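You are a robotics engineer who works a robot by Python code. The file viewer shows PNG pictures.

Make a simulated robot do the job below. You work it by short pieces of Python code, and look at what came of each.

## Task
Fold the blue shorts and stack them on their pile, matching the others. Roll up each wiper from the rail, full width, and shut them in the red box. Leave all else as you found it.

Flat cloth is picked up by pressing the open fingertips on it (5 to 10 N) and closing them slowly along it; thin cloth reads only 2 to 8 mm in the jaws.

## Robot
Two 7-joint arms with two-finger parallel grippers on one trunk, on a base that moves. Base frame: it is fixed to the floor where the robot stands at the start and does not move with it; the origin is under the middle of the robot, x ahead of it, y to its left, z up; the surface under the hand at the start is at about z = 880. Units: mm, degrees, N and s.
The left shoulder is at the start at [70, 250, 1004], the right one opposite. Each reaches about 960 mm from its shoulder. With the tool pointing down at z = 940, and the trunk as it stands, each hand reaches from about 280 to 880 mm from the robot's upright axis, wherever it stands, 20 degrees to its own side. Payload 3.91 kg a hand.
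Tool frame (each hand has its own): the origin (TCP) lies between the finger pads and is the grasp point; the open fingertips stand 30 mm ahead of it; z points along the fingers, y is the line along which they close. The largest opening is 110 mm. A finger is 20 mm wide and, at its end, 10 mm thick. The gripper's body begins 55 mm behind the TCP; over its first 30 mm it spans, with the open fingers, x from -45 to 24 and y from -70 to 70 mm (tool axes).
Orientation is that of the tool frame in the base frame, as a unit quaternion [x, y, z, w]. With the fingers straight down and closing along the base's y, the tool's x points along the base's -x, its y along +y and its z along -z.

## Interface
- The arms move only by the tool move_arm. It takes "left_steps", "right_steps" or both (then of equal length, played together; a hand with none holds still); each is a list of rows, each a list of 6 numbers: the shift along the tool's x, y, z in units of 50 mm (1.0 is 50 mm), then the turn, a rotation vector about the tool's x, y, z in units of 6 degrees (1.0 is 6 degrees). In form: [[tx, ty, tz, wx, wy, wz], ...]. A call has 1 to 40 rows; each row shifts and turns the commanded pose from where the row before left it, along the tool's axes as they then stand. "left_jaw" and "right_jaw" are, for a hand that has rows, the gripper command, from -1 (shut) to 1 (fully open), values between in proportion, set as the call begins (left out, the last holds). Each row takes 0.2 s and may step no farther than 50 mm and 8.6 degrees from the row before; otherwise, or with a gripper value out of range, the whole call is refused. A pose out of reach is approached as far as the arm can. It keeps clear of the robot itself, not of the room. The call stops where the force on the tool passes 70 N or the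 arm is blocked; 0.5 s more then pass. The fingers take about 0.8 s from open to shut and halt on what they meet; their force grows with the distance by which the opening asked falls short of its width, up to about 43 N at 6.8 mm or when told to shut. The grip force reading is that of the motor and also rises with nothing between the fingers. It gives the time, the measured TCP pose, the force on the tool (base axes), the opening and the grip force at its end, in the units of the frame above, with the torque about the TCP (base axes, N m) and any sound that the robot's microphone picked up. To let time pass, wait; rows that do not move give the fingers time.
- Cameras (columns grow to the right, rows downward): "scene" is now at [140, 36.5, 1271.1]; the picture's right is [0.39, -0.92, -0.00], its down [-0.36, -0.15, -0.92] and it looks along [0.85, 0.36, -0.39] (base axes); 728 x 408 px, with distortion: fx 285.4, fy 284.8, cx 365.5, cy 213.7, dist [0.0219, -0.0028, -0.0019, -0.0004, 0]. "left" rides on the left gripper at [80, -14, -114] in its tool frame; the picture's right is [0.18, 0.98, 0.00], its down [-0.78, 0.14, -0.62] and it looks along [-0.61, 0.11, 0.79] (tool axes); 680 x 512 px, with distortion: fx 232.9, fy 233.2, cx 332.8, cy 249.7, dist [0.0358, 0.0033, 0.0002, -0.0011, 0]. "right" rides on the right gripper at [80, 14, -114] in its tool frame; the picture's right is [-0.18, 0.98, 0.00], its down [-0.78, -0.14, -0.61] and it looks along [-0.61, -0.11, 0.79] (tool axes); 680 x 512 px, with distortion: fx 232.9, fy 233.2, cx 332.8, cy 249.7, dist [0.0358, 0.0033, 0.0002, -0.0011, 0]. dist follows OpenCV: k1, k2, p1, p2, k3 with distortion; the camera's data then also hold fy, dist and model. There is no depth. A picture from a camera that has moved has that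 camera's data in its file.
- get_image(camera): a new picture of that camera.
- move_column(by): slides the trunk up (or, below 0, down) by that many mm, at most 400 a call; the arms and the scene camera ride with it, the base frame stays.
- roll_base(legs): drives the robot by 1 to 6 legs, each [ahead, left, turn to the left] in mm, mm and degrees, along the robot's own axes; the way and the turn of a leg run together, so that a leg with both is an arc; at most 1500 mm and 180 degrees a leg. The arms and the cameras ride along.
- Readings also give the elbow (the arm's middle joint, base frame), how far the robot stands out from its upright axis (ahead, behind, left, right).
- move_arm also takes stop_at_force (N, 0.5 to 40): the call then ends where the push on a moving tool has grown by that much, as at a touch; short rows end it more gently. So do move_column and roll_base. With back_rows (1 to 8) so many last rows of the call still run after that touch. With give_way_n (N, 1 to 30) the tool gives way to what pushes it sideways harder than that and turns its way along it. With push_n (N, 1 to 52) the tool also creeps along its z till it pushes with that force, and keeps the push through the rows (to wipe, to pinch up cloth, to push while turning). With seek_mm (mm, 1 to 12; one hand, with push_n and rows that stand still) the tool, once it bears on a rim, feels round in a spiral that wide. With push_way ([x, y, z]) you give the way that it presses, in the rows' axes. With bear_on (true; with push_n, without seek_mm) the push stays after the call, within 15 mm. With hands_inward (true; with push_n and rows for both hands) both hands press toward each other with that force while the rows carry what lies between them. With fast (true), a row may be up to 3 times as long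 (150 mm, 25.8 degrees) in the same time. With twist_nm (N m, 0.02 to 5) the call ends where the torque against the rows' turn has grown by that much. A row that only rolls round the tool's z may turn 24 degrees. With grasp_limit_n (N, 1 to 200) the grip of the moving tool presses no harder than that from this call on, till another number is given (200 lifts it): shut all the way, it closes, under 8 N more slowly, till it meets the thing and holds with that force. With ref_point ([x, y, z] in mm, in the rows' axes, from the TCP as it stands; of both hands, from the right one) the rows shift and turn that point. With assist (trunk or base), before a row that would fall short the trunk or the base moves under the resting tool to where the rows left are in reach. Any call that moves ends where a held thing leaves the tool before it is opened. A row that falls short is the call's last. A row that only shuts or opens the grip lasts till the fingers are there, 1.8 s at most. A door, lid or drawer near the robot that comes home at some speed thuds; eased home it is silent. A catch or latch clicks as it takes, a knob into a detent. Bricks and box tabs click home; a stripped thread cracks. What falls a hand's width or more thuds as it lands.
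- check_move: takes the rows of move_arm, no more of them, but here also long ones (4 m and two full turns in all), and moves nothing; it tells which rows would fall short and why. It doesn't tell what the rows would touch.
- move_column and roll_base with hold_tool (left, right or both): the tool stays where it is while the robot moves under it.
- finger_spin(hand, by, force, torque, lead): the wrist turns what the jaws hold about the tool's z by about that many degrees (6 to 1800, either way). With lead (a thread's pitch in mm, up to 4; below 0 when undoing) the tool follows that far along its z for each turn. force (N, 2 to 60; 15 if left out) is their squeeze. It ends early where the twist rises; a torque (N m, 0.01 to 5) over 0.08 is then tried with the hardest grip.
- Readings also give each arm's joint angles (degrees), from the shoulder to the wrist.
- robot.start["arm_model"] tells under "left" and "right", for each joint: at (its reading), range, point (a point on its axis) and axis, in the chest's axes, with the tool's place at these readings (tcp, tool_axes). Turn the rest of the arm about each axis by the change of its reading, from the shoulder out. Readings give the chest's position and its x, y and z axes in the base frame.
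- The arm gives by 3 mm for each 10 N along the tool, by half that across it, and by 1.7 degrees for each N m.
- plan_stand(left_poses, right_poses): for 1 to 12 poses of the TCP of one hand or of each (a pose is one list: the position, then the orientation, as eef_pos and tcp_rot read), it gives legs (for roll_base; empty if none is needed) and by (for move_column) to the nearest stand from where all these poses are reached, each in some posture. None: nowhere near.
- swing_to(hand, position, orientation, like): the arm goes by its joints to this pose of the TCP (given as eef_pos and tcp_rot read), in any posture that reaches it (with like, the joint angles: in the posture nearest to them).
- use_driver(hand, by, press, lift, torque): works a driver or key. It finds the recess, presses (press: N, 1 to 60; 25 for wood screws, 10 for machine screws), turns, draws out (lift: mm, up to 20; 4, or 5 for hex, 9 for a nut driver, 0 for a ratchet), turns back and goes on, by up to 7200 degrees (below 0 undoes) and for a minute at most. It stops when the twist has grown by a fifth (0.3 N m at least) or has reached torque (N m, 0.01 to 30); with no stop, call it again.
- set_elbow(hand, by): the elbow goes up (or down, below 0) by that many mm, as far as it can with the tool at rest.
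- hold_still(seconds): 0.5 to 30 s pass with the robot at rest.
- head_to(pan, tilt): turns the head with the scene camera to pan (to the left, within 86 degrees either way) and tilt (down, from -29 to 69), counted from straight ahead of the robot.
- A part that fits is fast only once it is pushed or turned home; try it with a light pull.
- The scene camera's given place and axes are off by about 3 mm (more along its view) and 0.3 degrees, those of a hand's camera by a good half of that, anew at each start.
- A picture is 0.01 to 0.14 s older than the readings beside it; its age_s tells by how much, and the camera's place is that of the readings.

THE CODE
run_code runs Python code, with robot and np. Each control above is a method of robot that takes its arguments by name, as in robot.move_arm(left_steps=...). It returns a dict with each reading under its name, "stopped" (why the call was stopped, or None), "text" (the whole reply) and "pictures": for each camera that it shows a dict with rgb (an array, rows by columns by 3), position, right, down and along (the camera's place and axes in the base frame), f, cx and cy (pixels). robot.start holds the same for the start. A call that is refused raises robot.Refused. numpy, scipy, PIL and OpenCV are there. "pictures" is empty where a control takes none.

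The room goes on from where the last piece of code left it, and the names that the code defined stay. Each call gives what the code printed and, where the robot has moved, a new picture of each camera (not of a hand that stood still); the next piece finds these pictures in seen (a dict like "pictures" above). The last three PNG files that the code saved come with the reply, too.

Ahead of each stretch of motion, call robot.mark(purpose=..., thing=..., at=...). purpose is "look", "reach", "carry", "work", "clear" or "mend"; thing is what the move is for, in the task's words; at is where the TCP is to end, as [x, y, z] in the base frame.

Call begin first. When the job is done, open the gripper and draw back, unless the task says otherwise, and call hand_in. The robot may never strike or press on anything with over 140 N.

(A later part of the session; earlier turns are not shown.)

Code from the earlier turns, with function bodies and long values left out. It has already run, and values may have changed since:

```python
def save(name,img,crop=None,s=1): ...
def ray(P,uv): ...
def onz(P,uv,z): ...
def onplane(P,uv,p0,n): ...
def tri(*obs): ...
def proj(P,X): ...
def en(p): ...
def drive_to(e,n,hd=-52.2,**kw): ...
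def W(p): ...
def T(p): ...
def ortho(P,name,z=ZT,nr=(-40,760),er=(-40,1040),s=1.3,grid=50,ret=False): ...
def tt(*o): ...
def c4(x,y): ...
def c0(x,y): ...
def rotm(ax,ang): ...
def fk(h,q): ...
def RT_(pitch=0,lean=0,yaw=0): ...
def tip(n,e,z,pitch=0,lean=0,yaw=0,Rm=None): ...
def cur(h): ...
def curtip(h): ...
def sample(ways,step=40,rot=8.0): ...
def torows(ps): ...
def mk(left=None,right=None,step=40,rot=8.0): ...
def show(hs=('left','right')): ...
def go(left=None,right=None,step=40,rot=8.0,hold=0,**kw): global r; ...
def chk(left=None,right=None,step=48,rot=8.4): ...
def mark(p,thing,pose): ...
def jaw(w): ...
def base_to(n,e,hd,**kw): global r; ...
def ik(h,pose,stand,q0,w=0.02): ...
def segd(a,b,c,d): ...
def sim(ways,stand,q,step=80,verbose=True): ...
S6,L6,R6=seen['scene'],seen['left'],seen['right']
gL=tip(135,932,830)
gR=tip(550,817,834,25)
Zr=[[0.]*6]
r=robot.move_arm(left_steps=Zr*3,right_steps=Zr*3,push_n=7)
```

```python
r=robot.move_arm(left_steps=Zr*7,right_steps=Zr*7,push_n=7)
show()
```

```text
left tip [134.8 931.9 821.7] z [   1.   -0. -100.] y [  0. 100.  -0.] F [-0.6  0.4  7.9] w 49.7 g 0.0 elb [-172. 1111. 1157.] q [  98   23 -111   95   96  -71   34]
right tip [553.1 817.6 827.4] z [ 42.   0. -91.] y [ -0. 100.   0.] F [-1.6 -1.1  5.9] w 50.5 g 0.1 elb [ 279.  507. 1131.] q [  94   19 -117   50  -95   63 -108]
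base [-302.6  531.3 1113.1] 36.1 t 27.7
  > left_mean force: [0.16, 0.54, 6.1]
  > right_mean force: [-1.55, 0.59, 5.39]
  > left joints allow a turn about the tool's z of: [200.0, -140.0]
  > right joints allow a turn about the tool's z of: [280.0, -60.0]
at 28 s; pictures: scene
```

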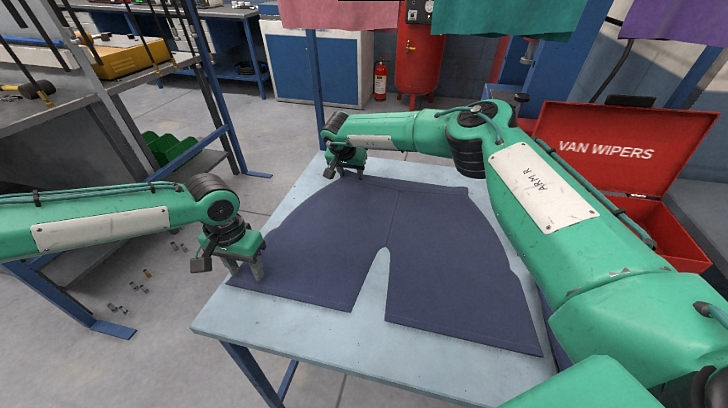

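```python
mark("work","blue shorts",tip(135,912,822))
rows=Zr+[[0,-0.1,0,0,0,0]]*4+Zr*3
r=robot.move_arm(left_steps=rows,right_steps=rows,push_n=7,left_jaw=-1,right_jaw=-1,grasp_limit_n=40)
show()
```

```text
left tip [135.6 913.4 822.2] z [   1.    1. -100.] y [ -0. 100.   1.] F [1.4 1.5 6.6] w 3.8 g 12.0 elb [-164. 1104. 1158.] q [  98   22 -110   96   95  -72   37]
right tip [552.5 799.2 827.5] z [ 42.   1. -91.] y [ -0. 100.   1.] F [-2.2  2.6  7.6] w 5.1 g 43.3 elb [ 286.  484. 1137.] q [  95   22 -118   55  -96   62 -106]
base [-302.6  531.3 1113.1] 36.1 t 34.3
  > left_mean force: [1.96, -0.23, 6.62]
  > right_mean force: [0.93, 2.69, 7.14]
  > left joints allow a turn about the tool's z of: [200.0, -150.0]
  > right joints allow a turn about the tool's z of: [280.0, -60.0]
at 34 s; pictures: scene, right, left
```

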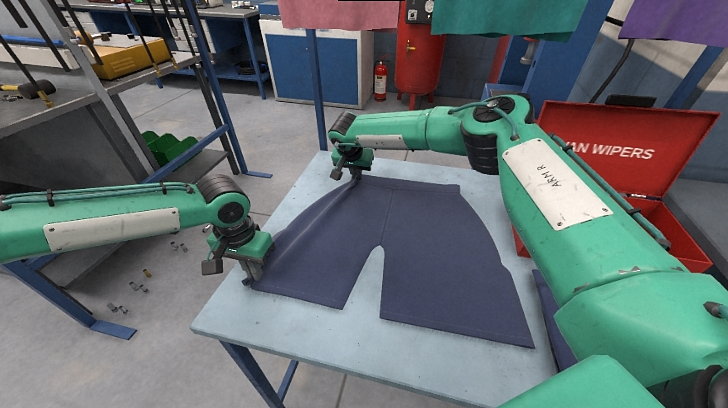

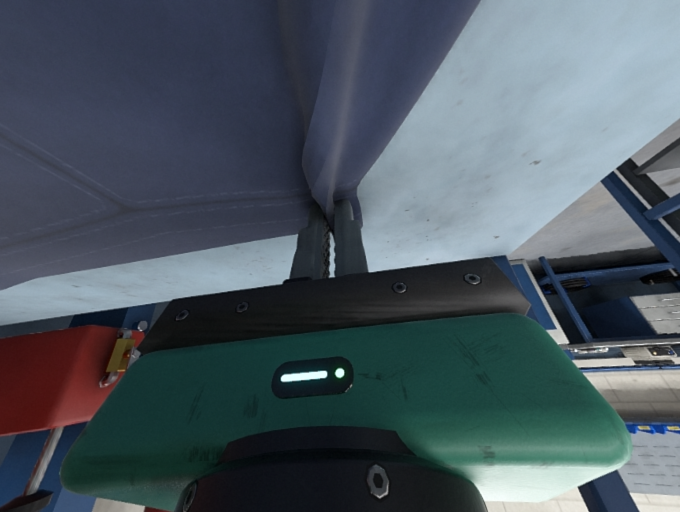

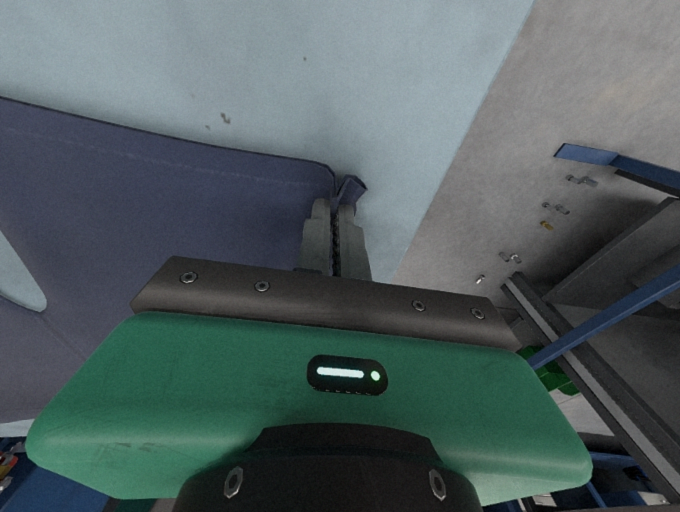

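```python
ortho(seen['scene'],'a.png',z=820,er=(300,1040),nr=(-20,700))
save('b.png',seen['left']['rgb'],(240,130,430,290),5)
save('c.png',seen['right']['rgb'],(240,130,430,290),5)
```

```text
at 34 s; pictures: a.png, b.png, c.png
```

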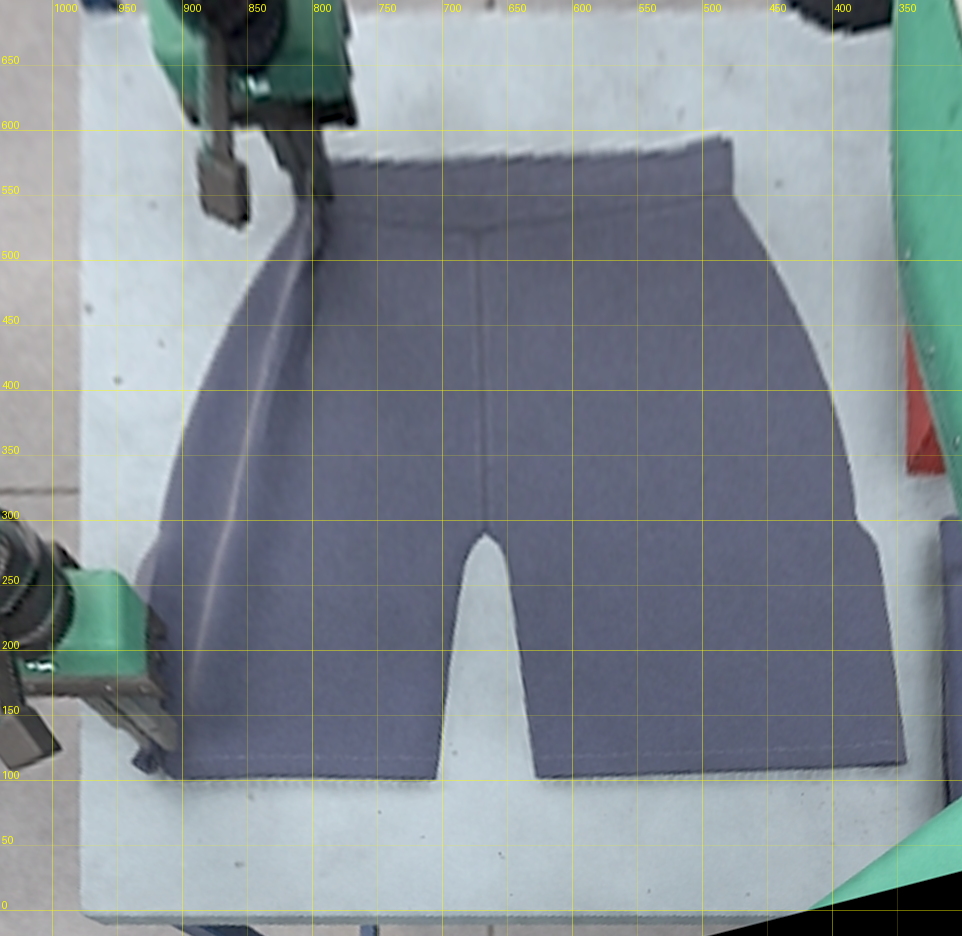

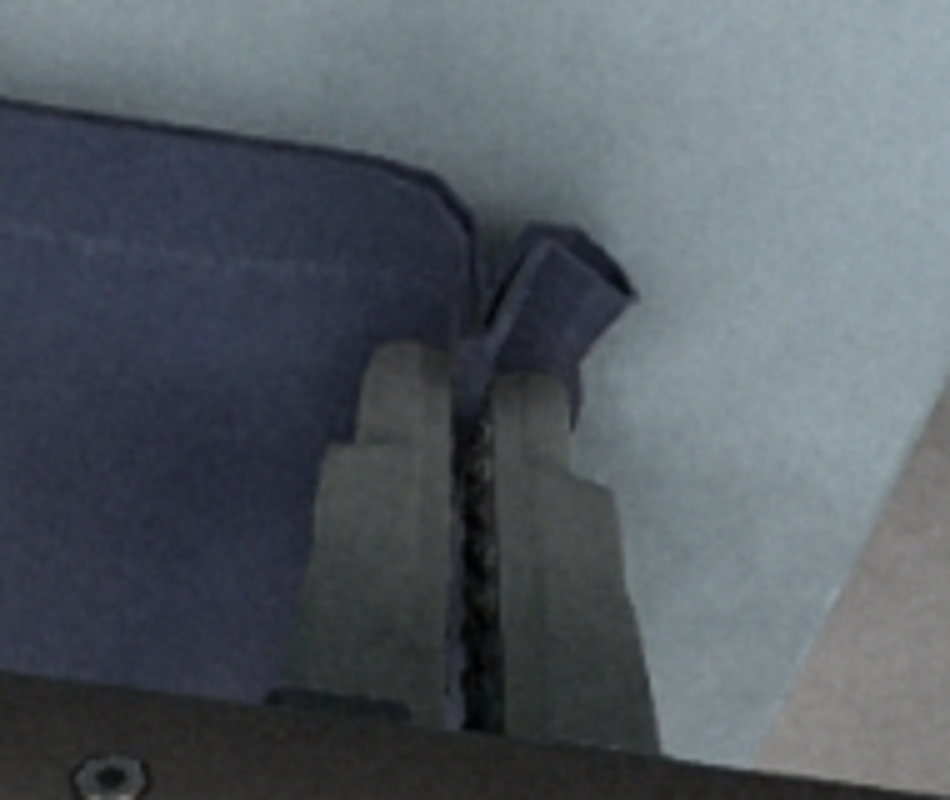

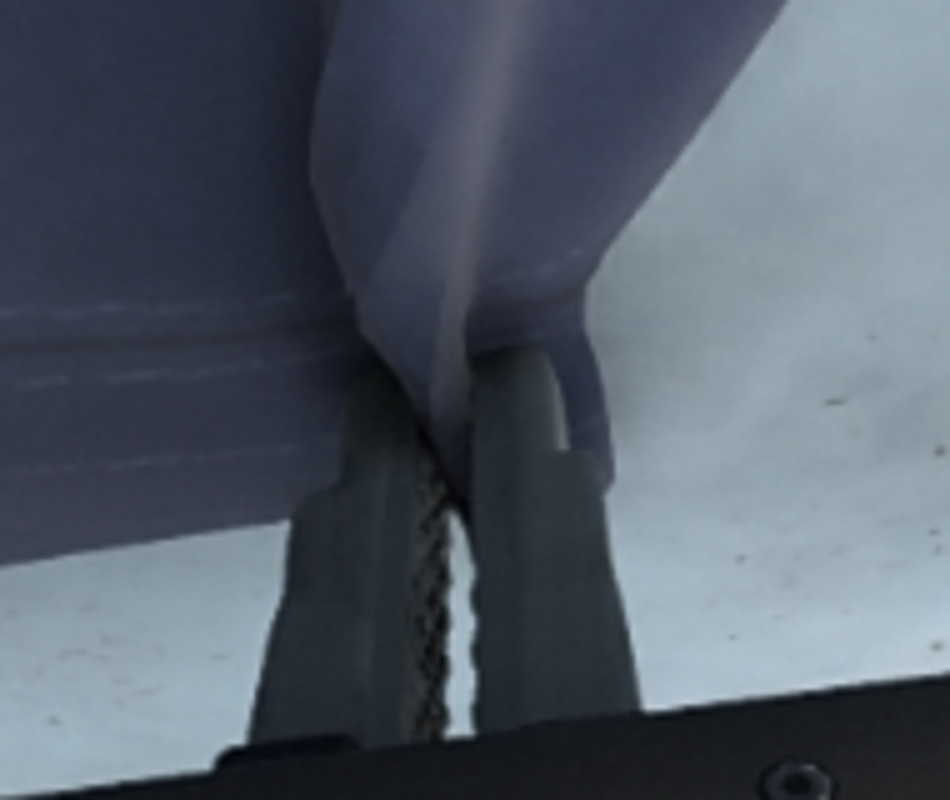

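```python
mark("work","blue shorts",tip(145,750,1040))
go(left=[tip(137,890,900),tip(141,830,990),tip(145,750,1040)],right=[tip(552,792,860,25),tip(552,775,890,25),tip(553,752,908,25)],step=25,left_jaw=-1,right_jaw=-1,grasp_limit_n=200)
show()
```

```text
left tip [ 145.3  748.5 1035.8] z [  -0.   -0. -100.] y [  0. 100.  -0.] F [ 0.8 -0.4 -1.6] w 3.5 g 11.4 elb [-113. 1017. 1276.] q [114   7 -96  94 114 -86  50]
right tip [554.4 749.  905.1] z [ 42.  -1. -91.] y [  0. 100.  -1.] F [-0.7  0.1  0.3] w 5.1 g 43.0 elb [ 292.  426. 1187.] q [ 103   30 -117   65  -96   68 -106]
base [-302.6  531.3 1114.5] 36.1 t 37.8
  > left joints allow a turn about the tool's z of: [220.0, -150.0]
  > right joints allow a turn about the tool's z of: [280.0, -60.0]
at 38 s; pictures: scene, right, left
```

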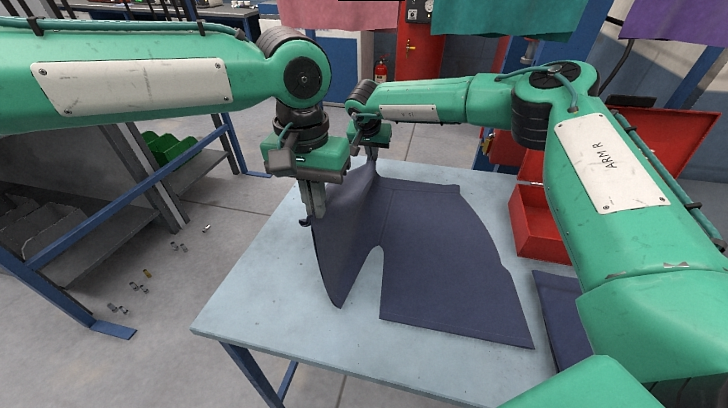

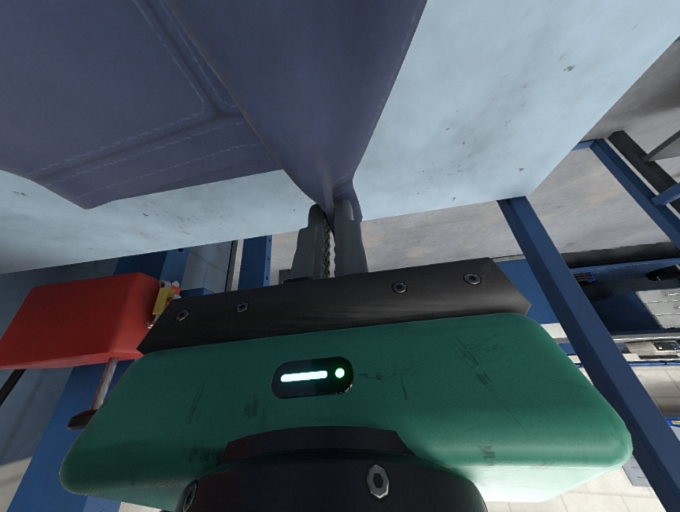

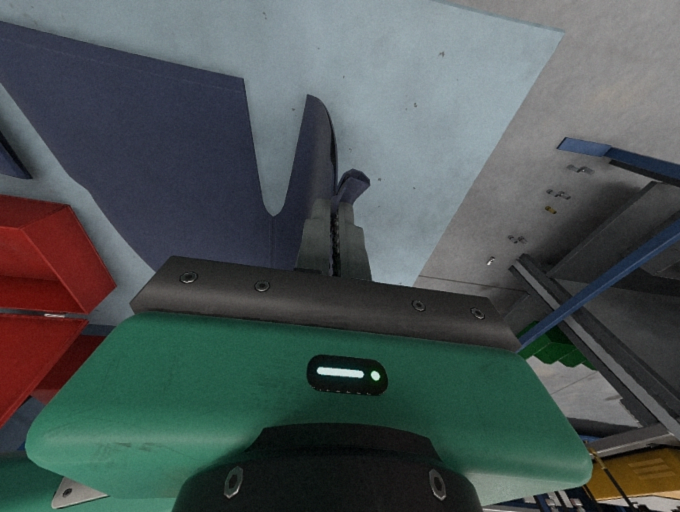

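```python
mark("work","blue shorts",tip(145,578,1036))
base_to(-302.6,531.3-172,36.1)
show()
```

```text
leg [-101.4 -138.9   -0. ]
left tip [ 144.2  574.7 1035.7] z [  -0.   -0. -100.] y [  0. 100.  -0.] F [ 0.9 -0.5 -1.2] w 3.5 g 10.8 elb [-114.  842. 1276.] q [114   7 -96  94 114 -86  50]
right tip [553.3 573.9 904.8] z [ 42.  -1. -91.] y [  0. 100.  -1.] F [-0.7 -0.1  0.2] w 5.1 g 42.7 elb [ 291.  251. 1187.] q [ 103   30 -117   65  -96   68 -106]
base [-303.6  363.7 1114.5] 35.6 t 40.0
at 40 s; pictures: scene, right, left
```

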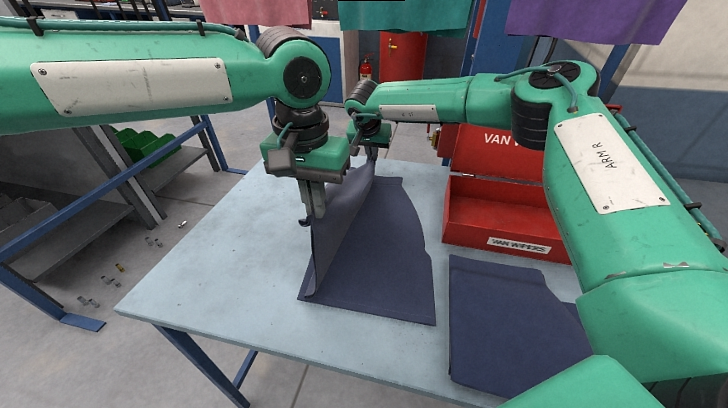

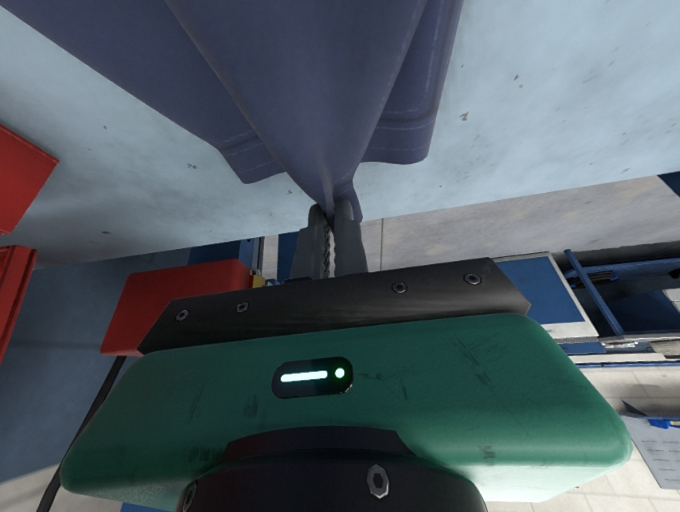

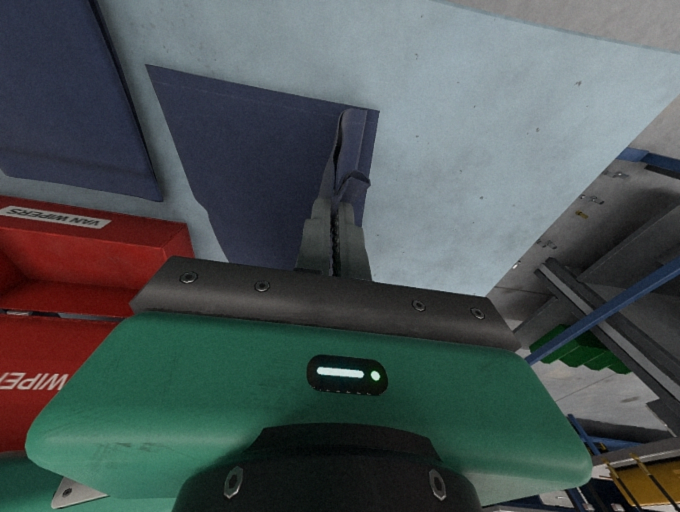

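```python
ortho(seen['scene'],'a.png',z=822,er=(250,850),nr=(0,650),s=1.6)
ortho(seen['left'],'b.png',z=822,er=(250,850),nr=(0,650),s=1.6)
ortho(seen['right'],'c.png',z=822,er=(250,850),nr=(0,650),s=1.6)
chk(left=[tip(146,490,950,0,12),tip(147,420,850,0,25)],right=[tip(556,558,878,25,12),tip(558,552,848,25,25)])
```

```text
every row is in reach
at 41 s; pictures: scene, a.png, b.png, c.png
```

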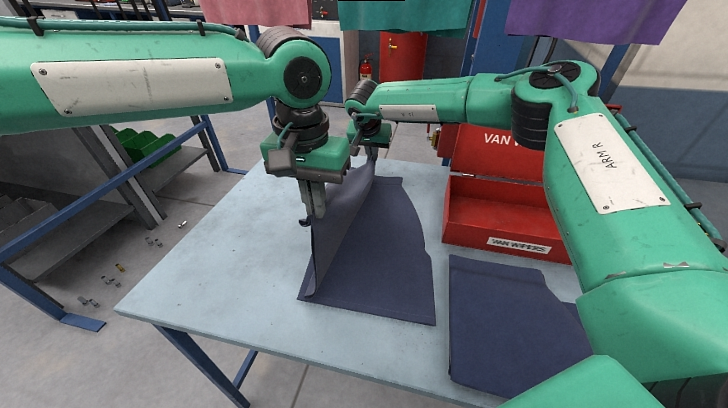

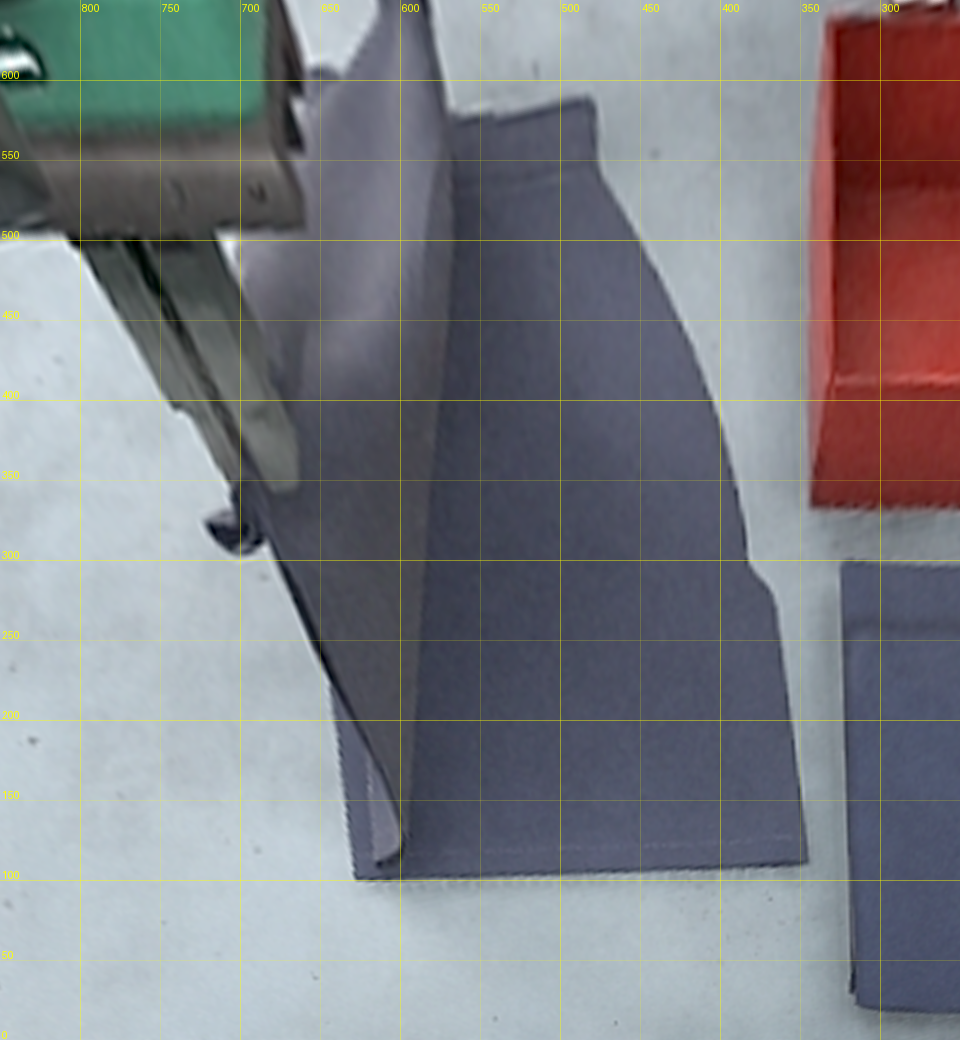

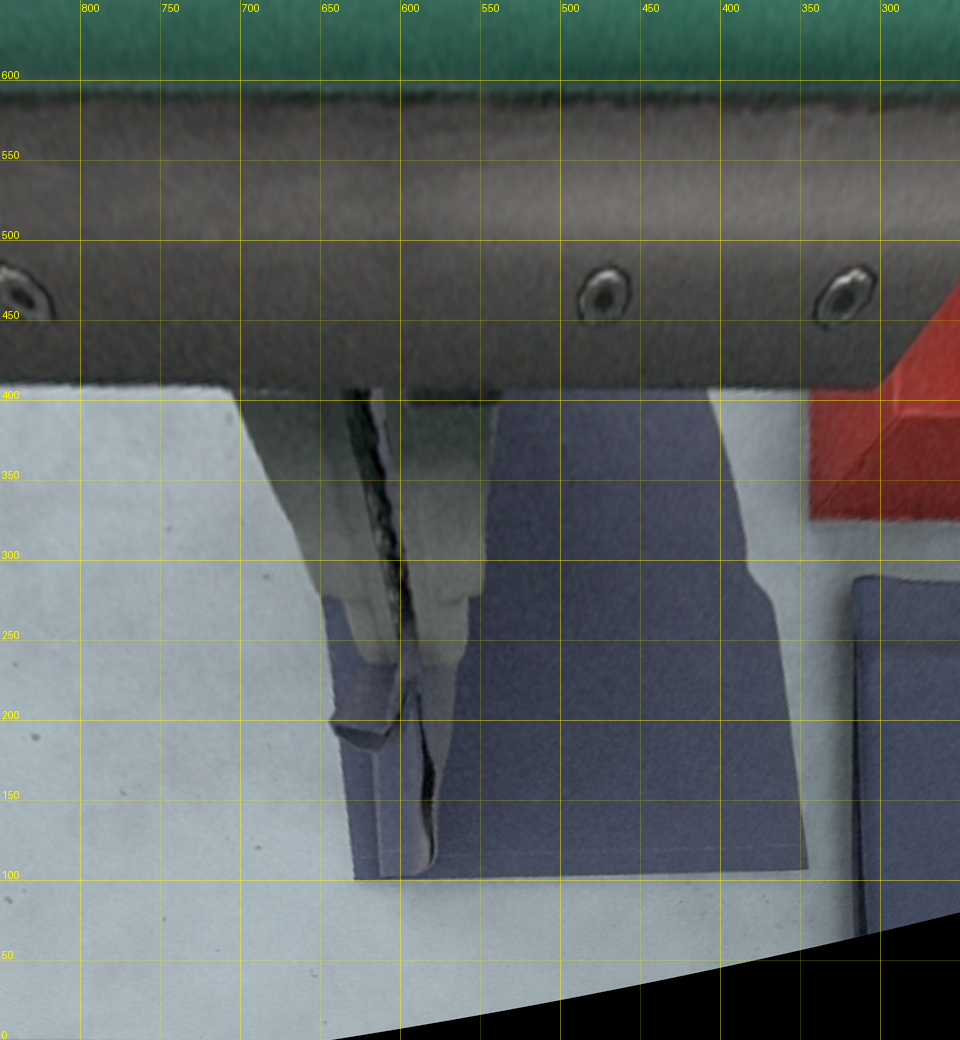

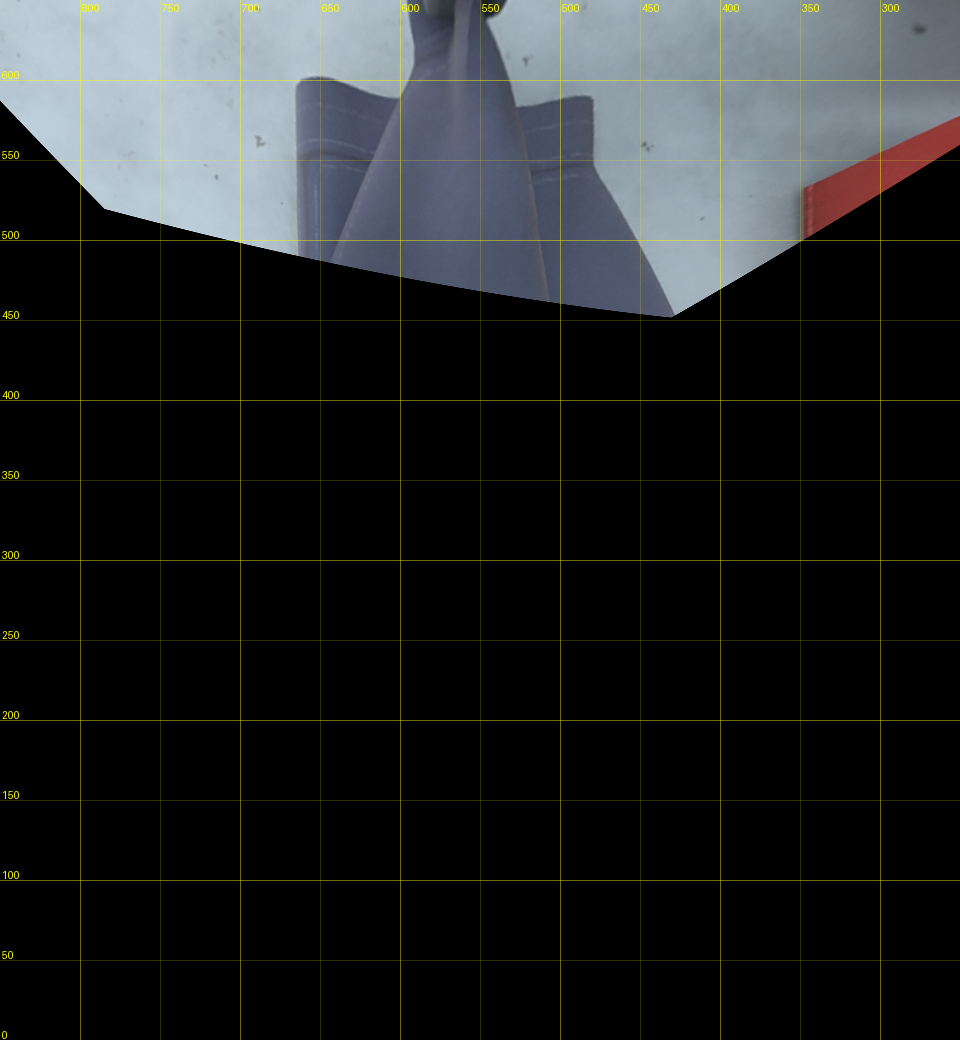

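```python
mark("work","blue shorts",tip(147,418,842,0,28))
go(left=[tip(145,505,955,0,12),tip(146,418,842,0,28)],right=[tip(555,563,878,25,12),tip(558,553,846,25,28)],step=22)
show()
ortho(seen['left'],'b.png',z=826,er=(250,850),nr=(0,650),s=1.6)
```

```text
left tip [145.6 426.  852.1] z [ -0.  45. -89.] y [-0. 89. 45.] F [ 0.3  0.  -0.6] w 3.5 g 11.6 elb [  -3.  668. 1051.] q [  80  -23  -92   82   71 -115   68]
right tip [557.7 552.5 847. ] z [ 42.  43. -80.] y [-0. 88. 47.] F [-0.7 -0.4  0.7] w 5.1 g 42.5 elb [ 295.  144. 1134.] q [  95   46 -112   78 -102   39  -97]
base [-303.7  363.8 1115.3] 35.6 t 44.0
  > left hand out of reach, approached as far as the arm can: row 13 (row 13: joint 2, 6 at its end (1 is at the shoulder); short by 14.0 mm and 2.0 degrees)
  > left joints allow a turn about the tool's z of: [240.0, -100.0]
  > right joints allow a turn about the tool's z of: [280.0, -70.0]
at 44 s; pictures: scene, right, left, b.png
```

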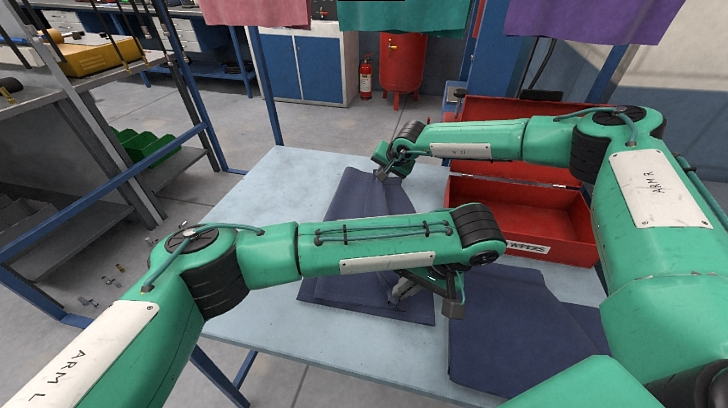

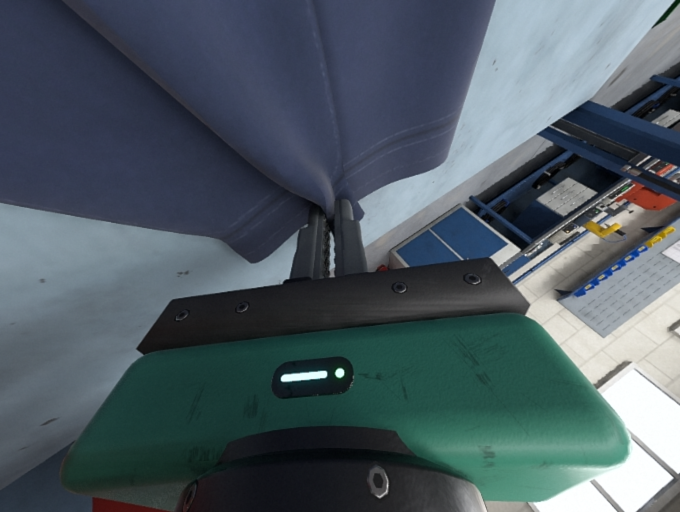

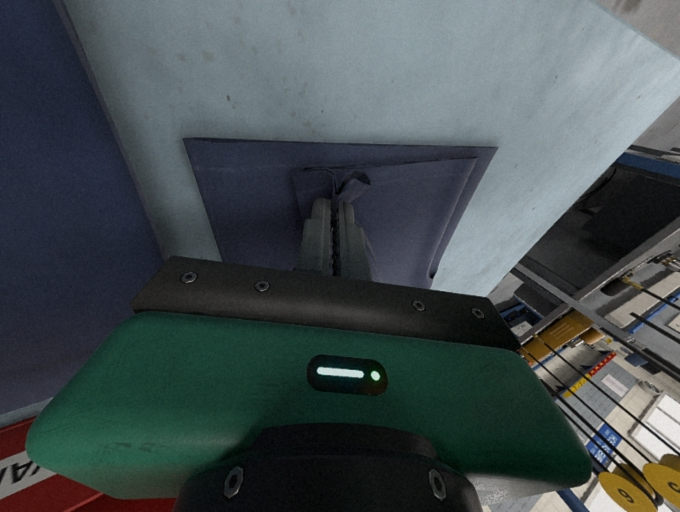

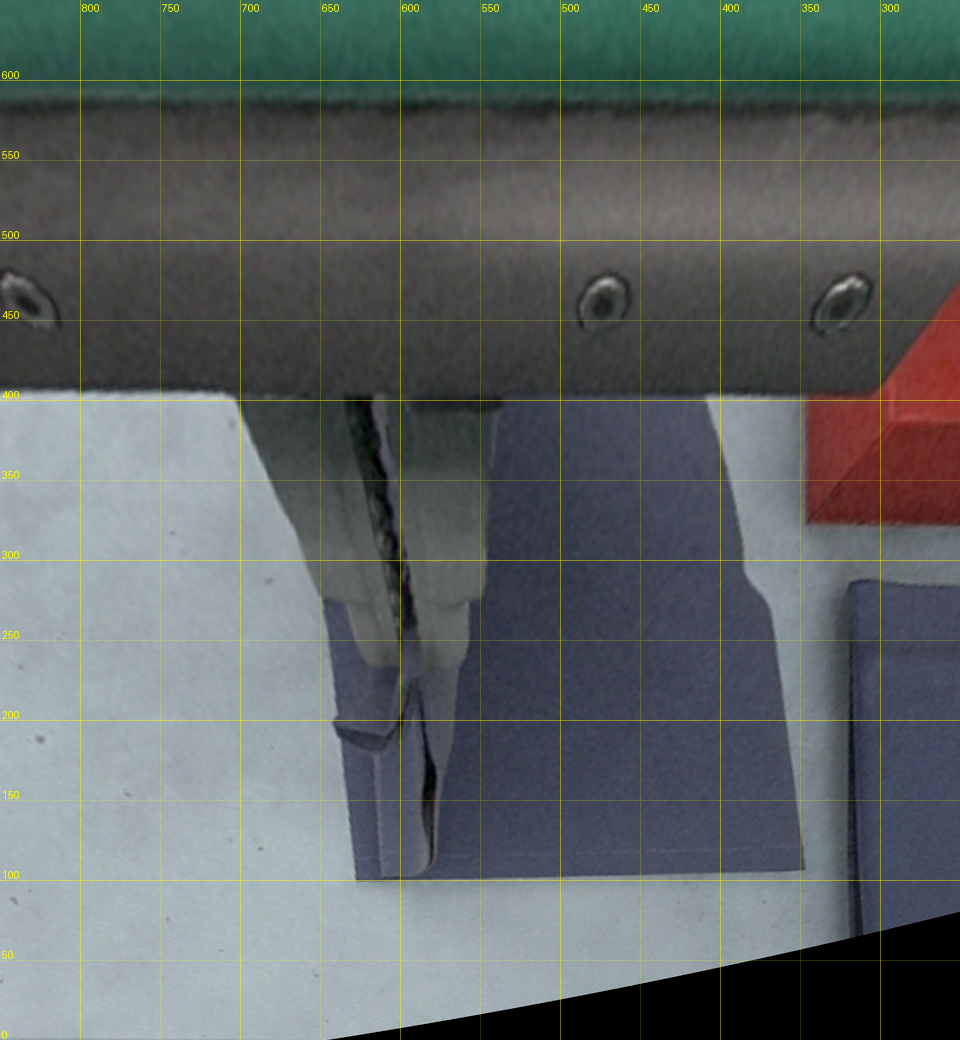

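```python
ortho(seen['scene'],'a.png',z=828,er=(250,850),nr=(0,650),s=1.6)
save('b.png',seen['left']['rgb'],(170,110,510,300),4)
save('c.png',seen['right']['rgb'],(100,0,520,280),3)
```

```text
at 44 s; pictures: a.png, b.png, c.png
```

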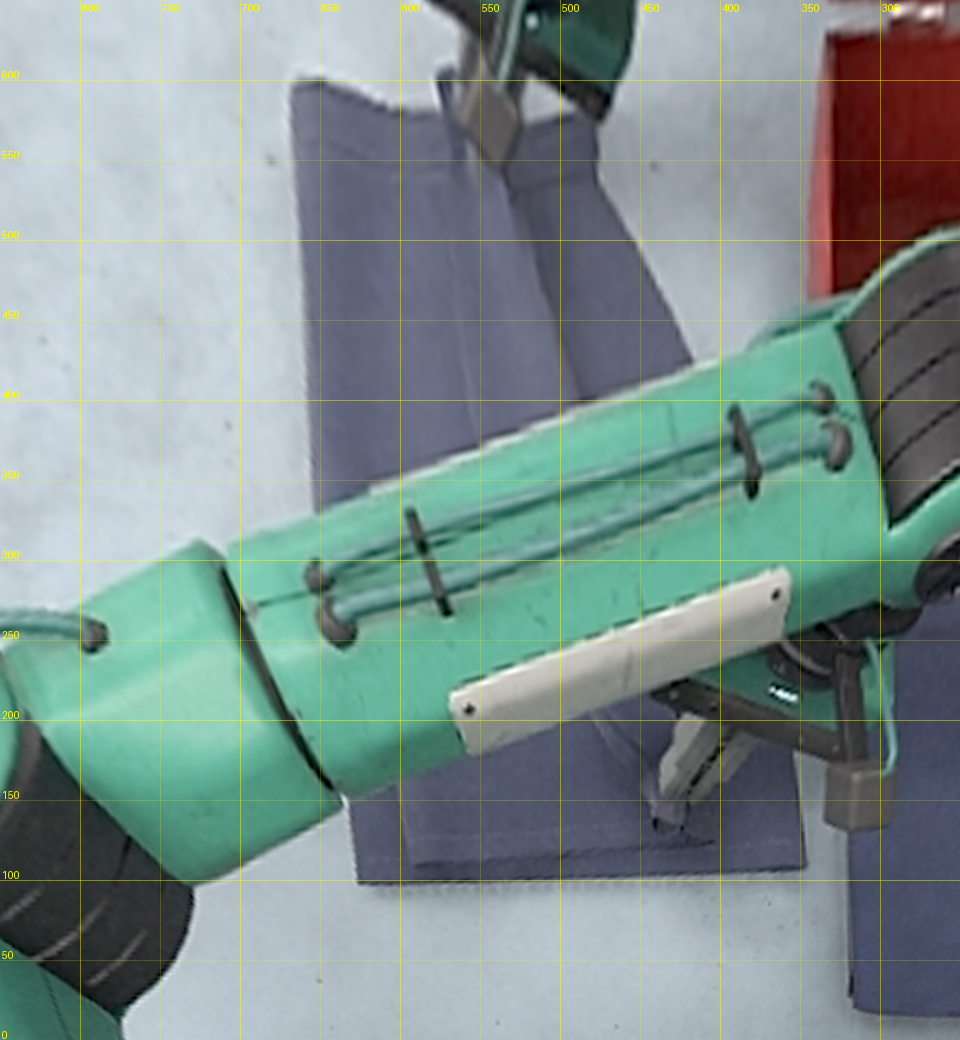

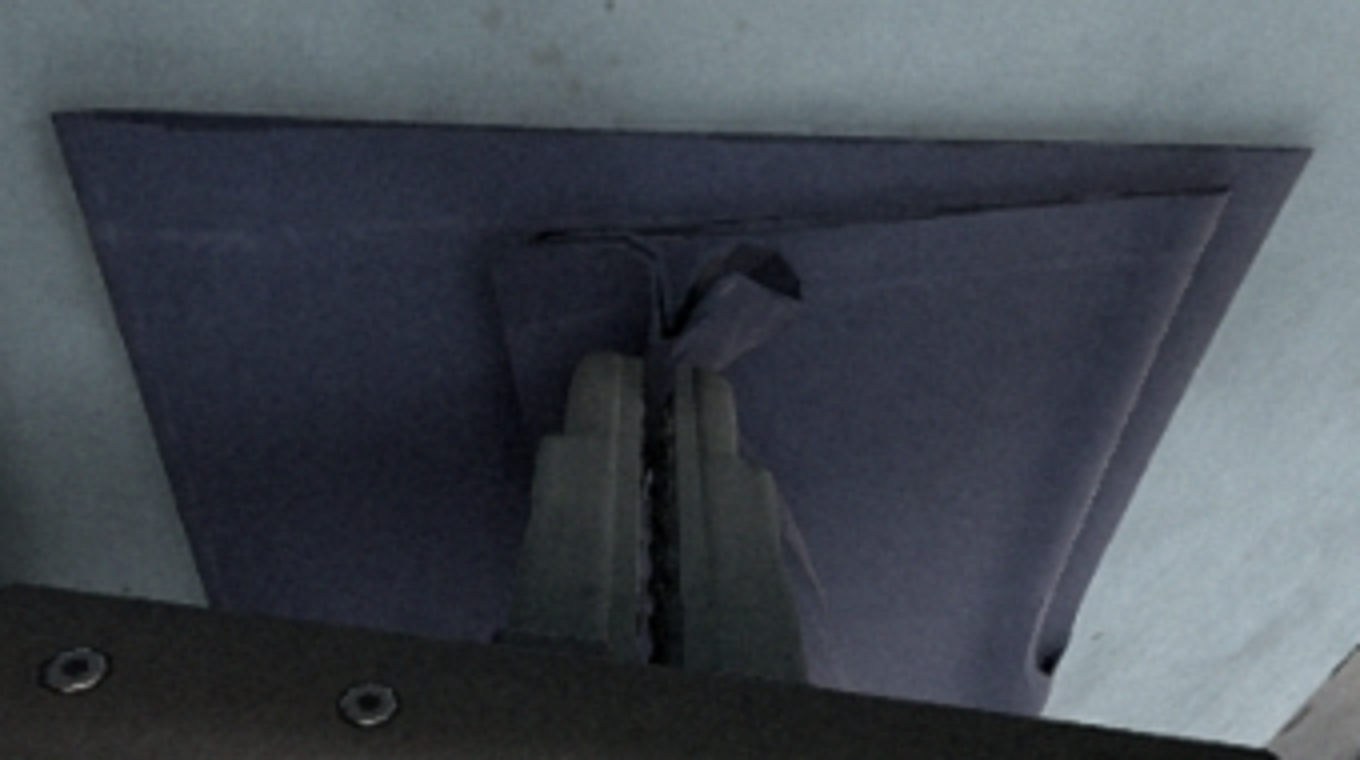

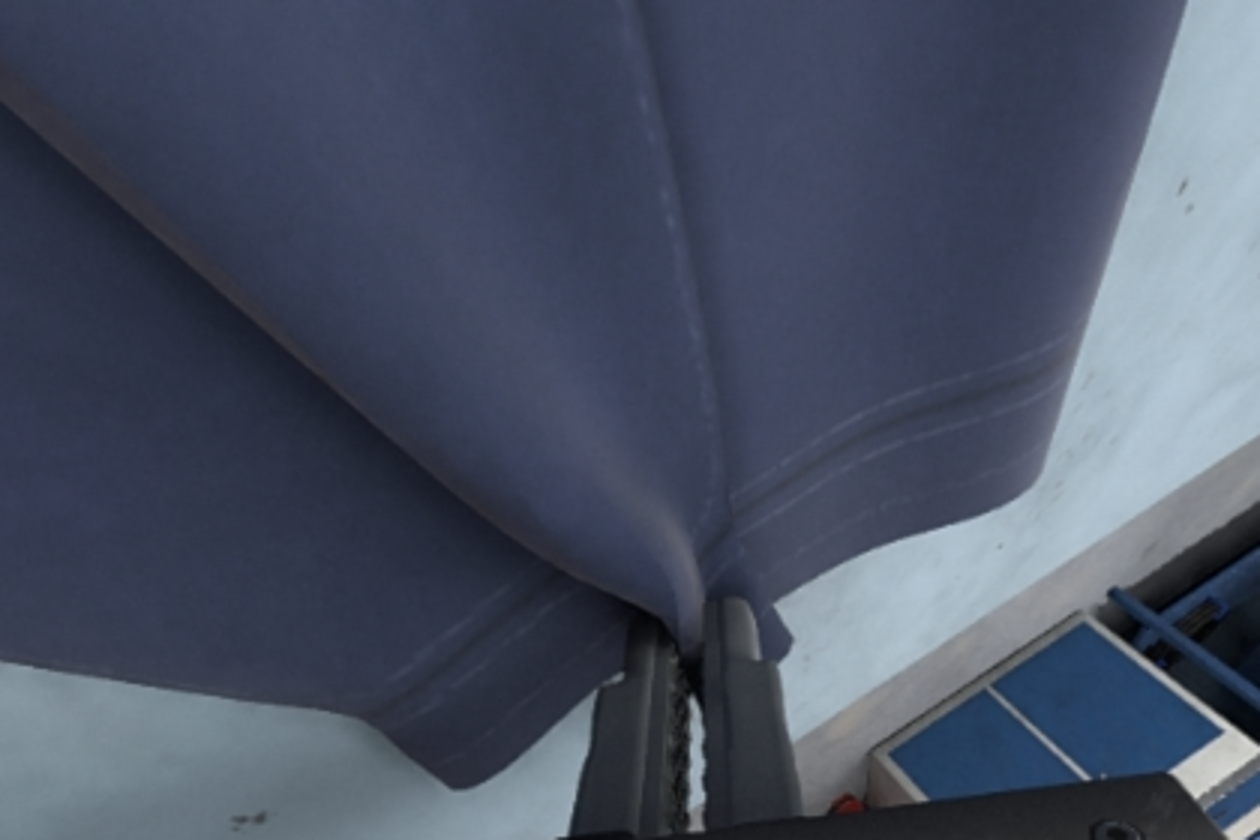

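```python
mark("mend","blue shorts",tip(150,650,1066))
go(left=[tip(146,520,955,5,10),tip(150,655,1068,10,0)],right=[tip(555,600,885,25,12),tip(548,668,943,25,0)],step=30)
show()
P=r['pictures']
ortho(P['left'],'a.png',z=822,er=(250,850),nr=(0,650),s=1.6)
ortho(P['right'],'b.png',z=822,er=(250,850),nr=(300,650),s=1.6)
```

```text
left tip [ 149.8  655.1 1067.5] z [ 17.  -0. -98.] y [  0. 100.  -0.] F [ 0.3 -0.9 -1.3] w 3.5 g 10.5 elb [-140.  909. 1182.] q [ 99  17 -75  99  94 -99  47]
right tip [547.5 668.6 942.9] z [ 42.  -0. -91.] y [  0. 100.  -0.] F [-0.1 -0.1  0. ] w 4.9 g 43.1 elb [ 265.  347. 1183.] q [ 101   16 -113   47  -92   72 -112]
base [-303.7  363.8 1114.5] 35.6 t 47.0
  > left joints allow a turn about the tool's z of: [210.0, -120.0]
  > right joints allow a turn about the tool's z of: [280.0, -60.0]
Traceback (most recent call last):
  File "code28", line 6, in <module>
    ortho(P['left'],'a.png',z=822,er=(250,850),nr=(0,650),s=1.6)
          ~^^^^^^^^
KeyError: 'left'
at 47 s; pictures: scene, right, left
```

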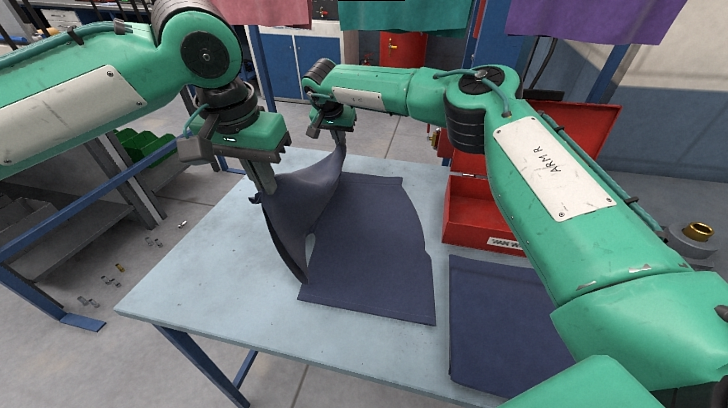

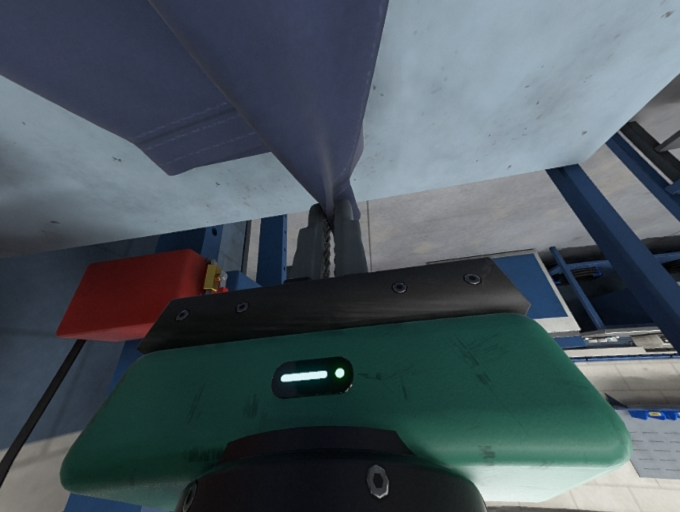

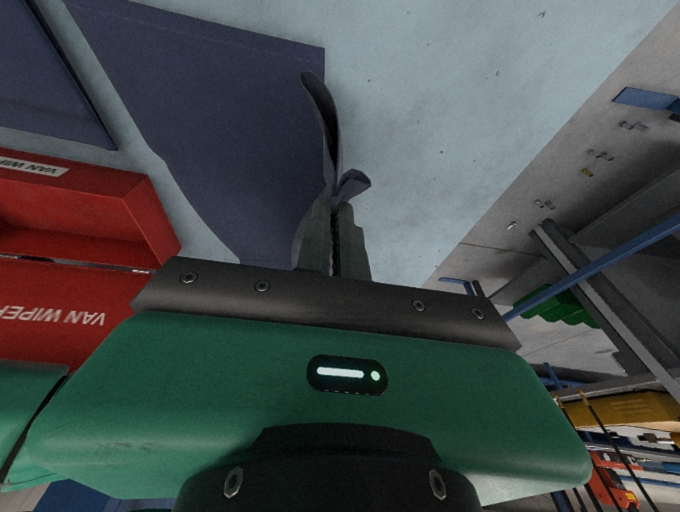

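```python
def pic(c): return robot.get_image(camera=c)['pictures'][c]
save('a.png',seen['scene']['rgb'],(230,130,450,340),5)
save('b.png',seen['left']['rgb'],(220,20,420,260),4)
print(tt((seen['scene'],(307,285)),(seen['left'],(303,72))))
```

```text
(array([120., 607., 852.]), [1.0, 1.0])
at 47 s; pictures: a.png, b.png
```

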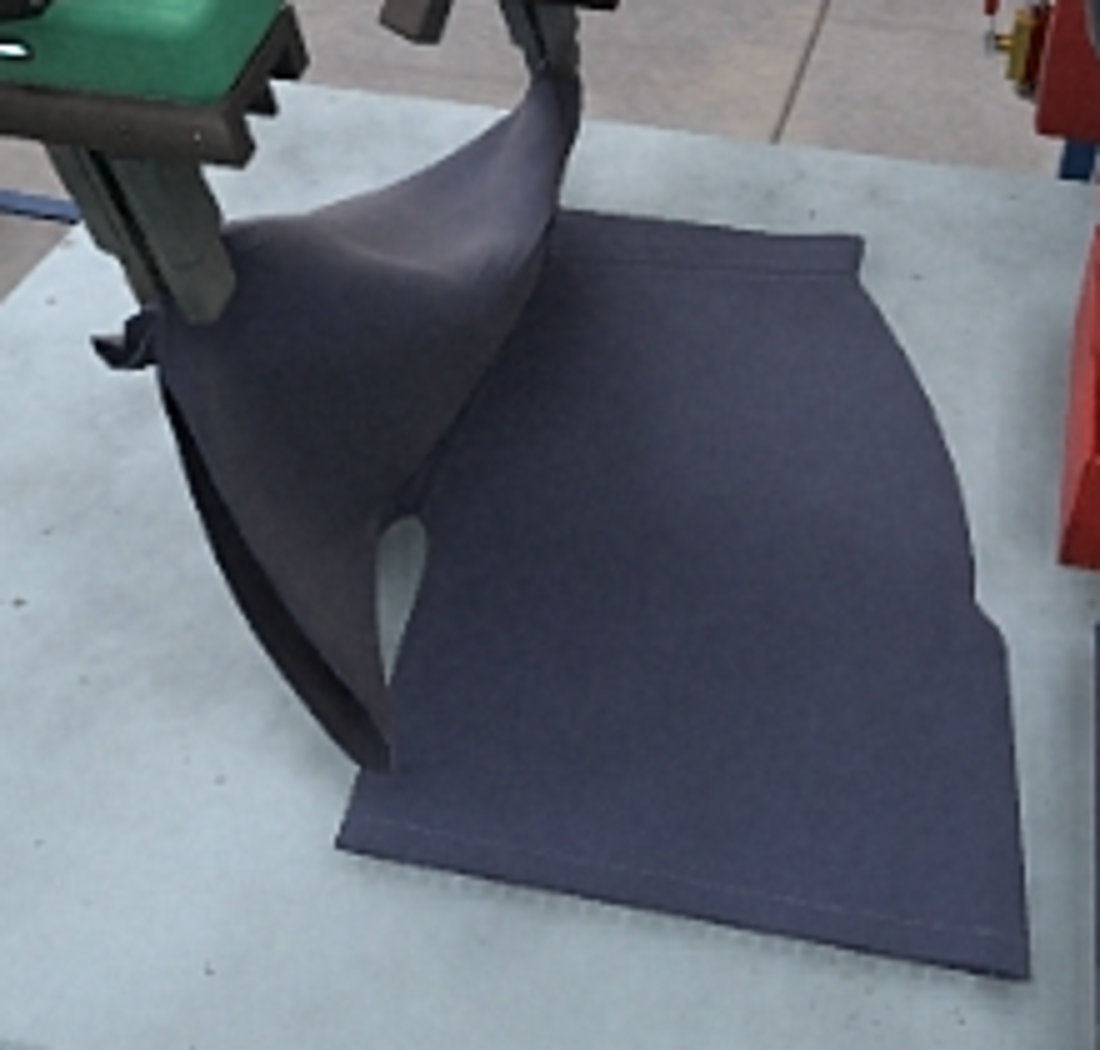

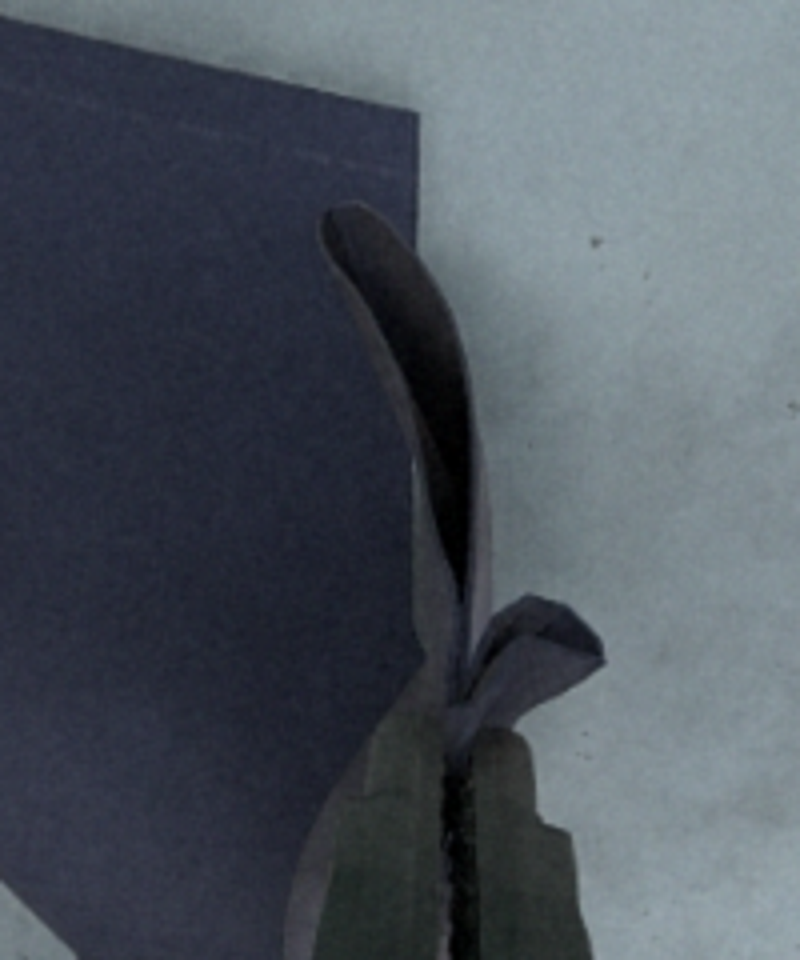

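```python
mark("mend","blue shorts",tip(140,424,843,10,5))
go(left=[tip(146,678,1043,10,0),tip(146,630,1038,10,0),tip(146,585,1022,10,0),tip(144,540,972,10,2)],
   right=[tip(550,678,925,25,0),tip(552,655,920,25,0),tip(553,632,905,25,3),tip(555,608,885,25,6)],step=18)
show()
ortho(pic('left'),'a.png',z=824,er=(250,850),nr=(0,650),s=1.6)
```

```text
left tip [144.2 540.  972.5] z [ 18.   4. -98.] y [  0. 100.   4.] F [ 0.7 -0.4 -0.8] w 3.5 g 11.0 elb [ -79.  852. 1146.] q [ 94   5 -82 104  86 -94  63]
right tip [555.4 607.5 884.4] z [ 42.  10. -90.] y [ 0. 99. 11.] F [-0.6 -0.  -0.1] w 4.9 g 43.6 elb [ 291.  263. 1169.] q [ 100   29 -115   63  -96   62 -104]
base [-303.7  363.8 1114.9] 35.6 t 49.9
  > left joints allow a turn about the tool's z of: [230.0, -110.0]
  > right joints allow a turn about the tool's z of: [280.0, -60.0]
at 50 s; pictures: scene, right, left, a.png
```

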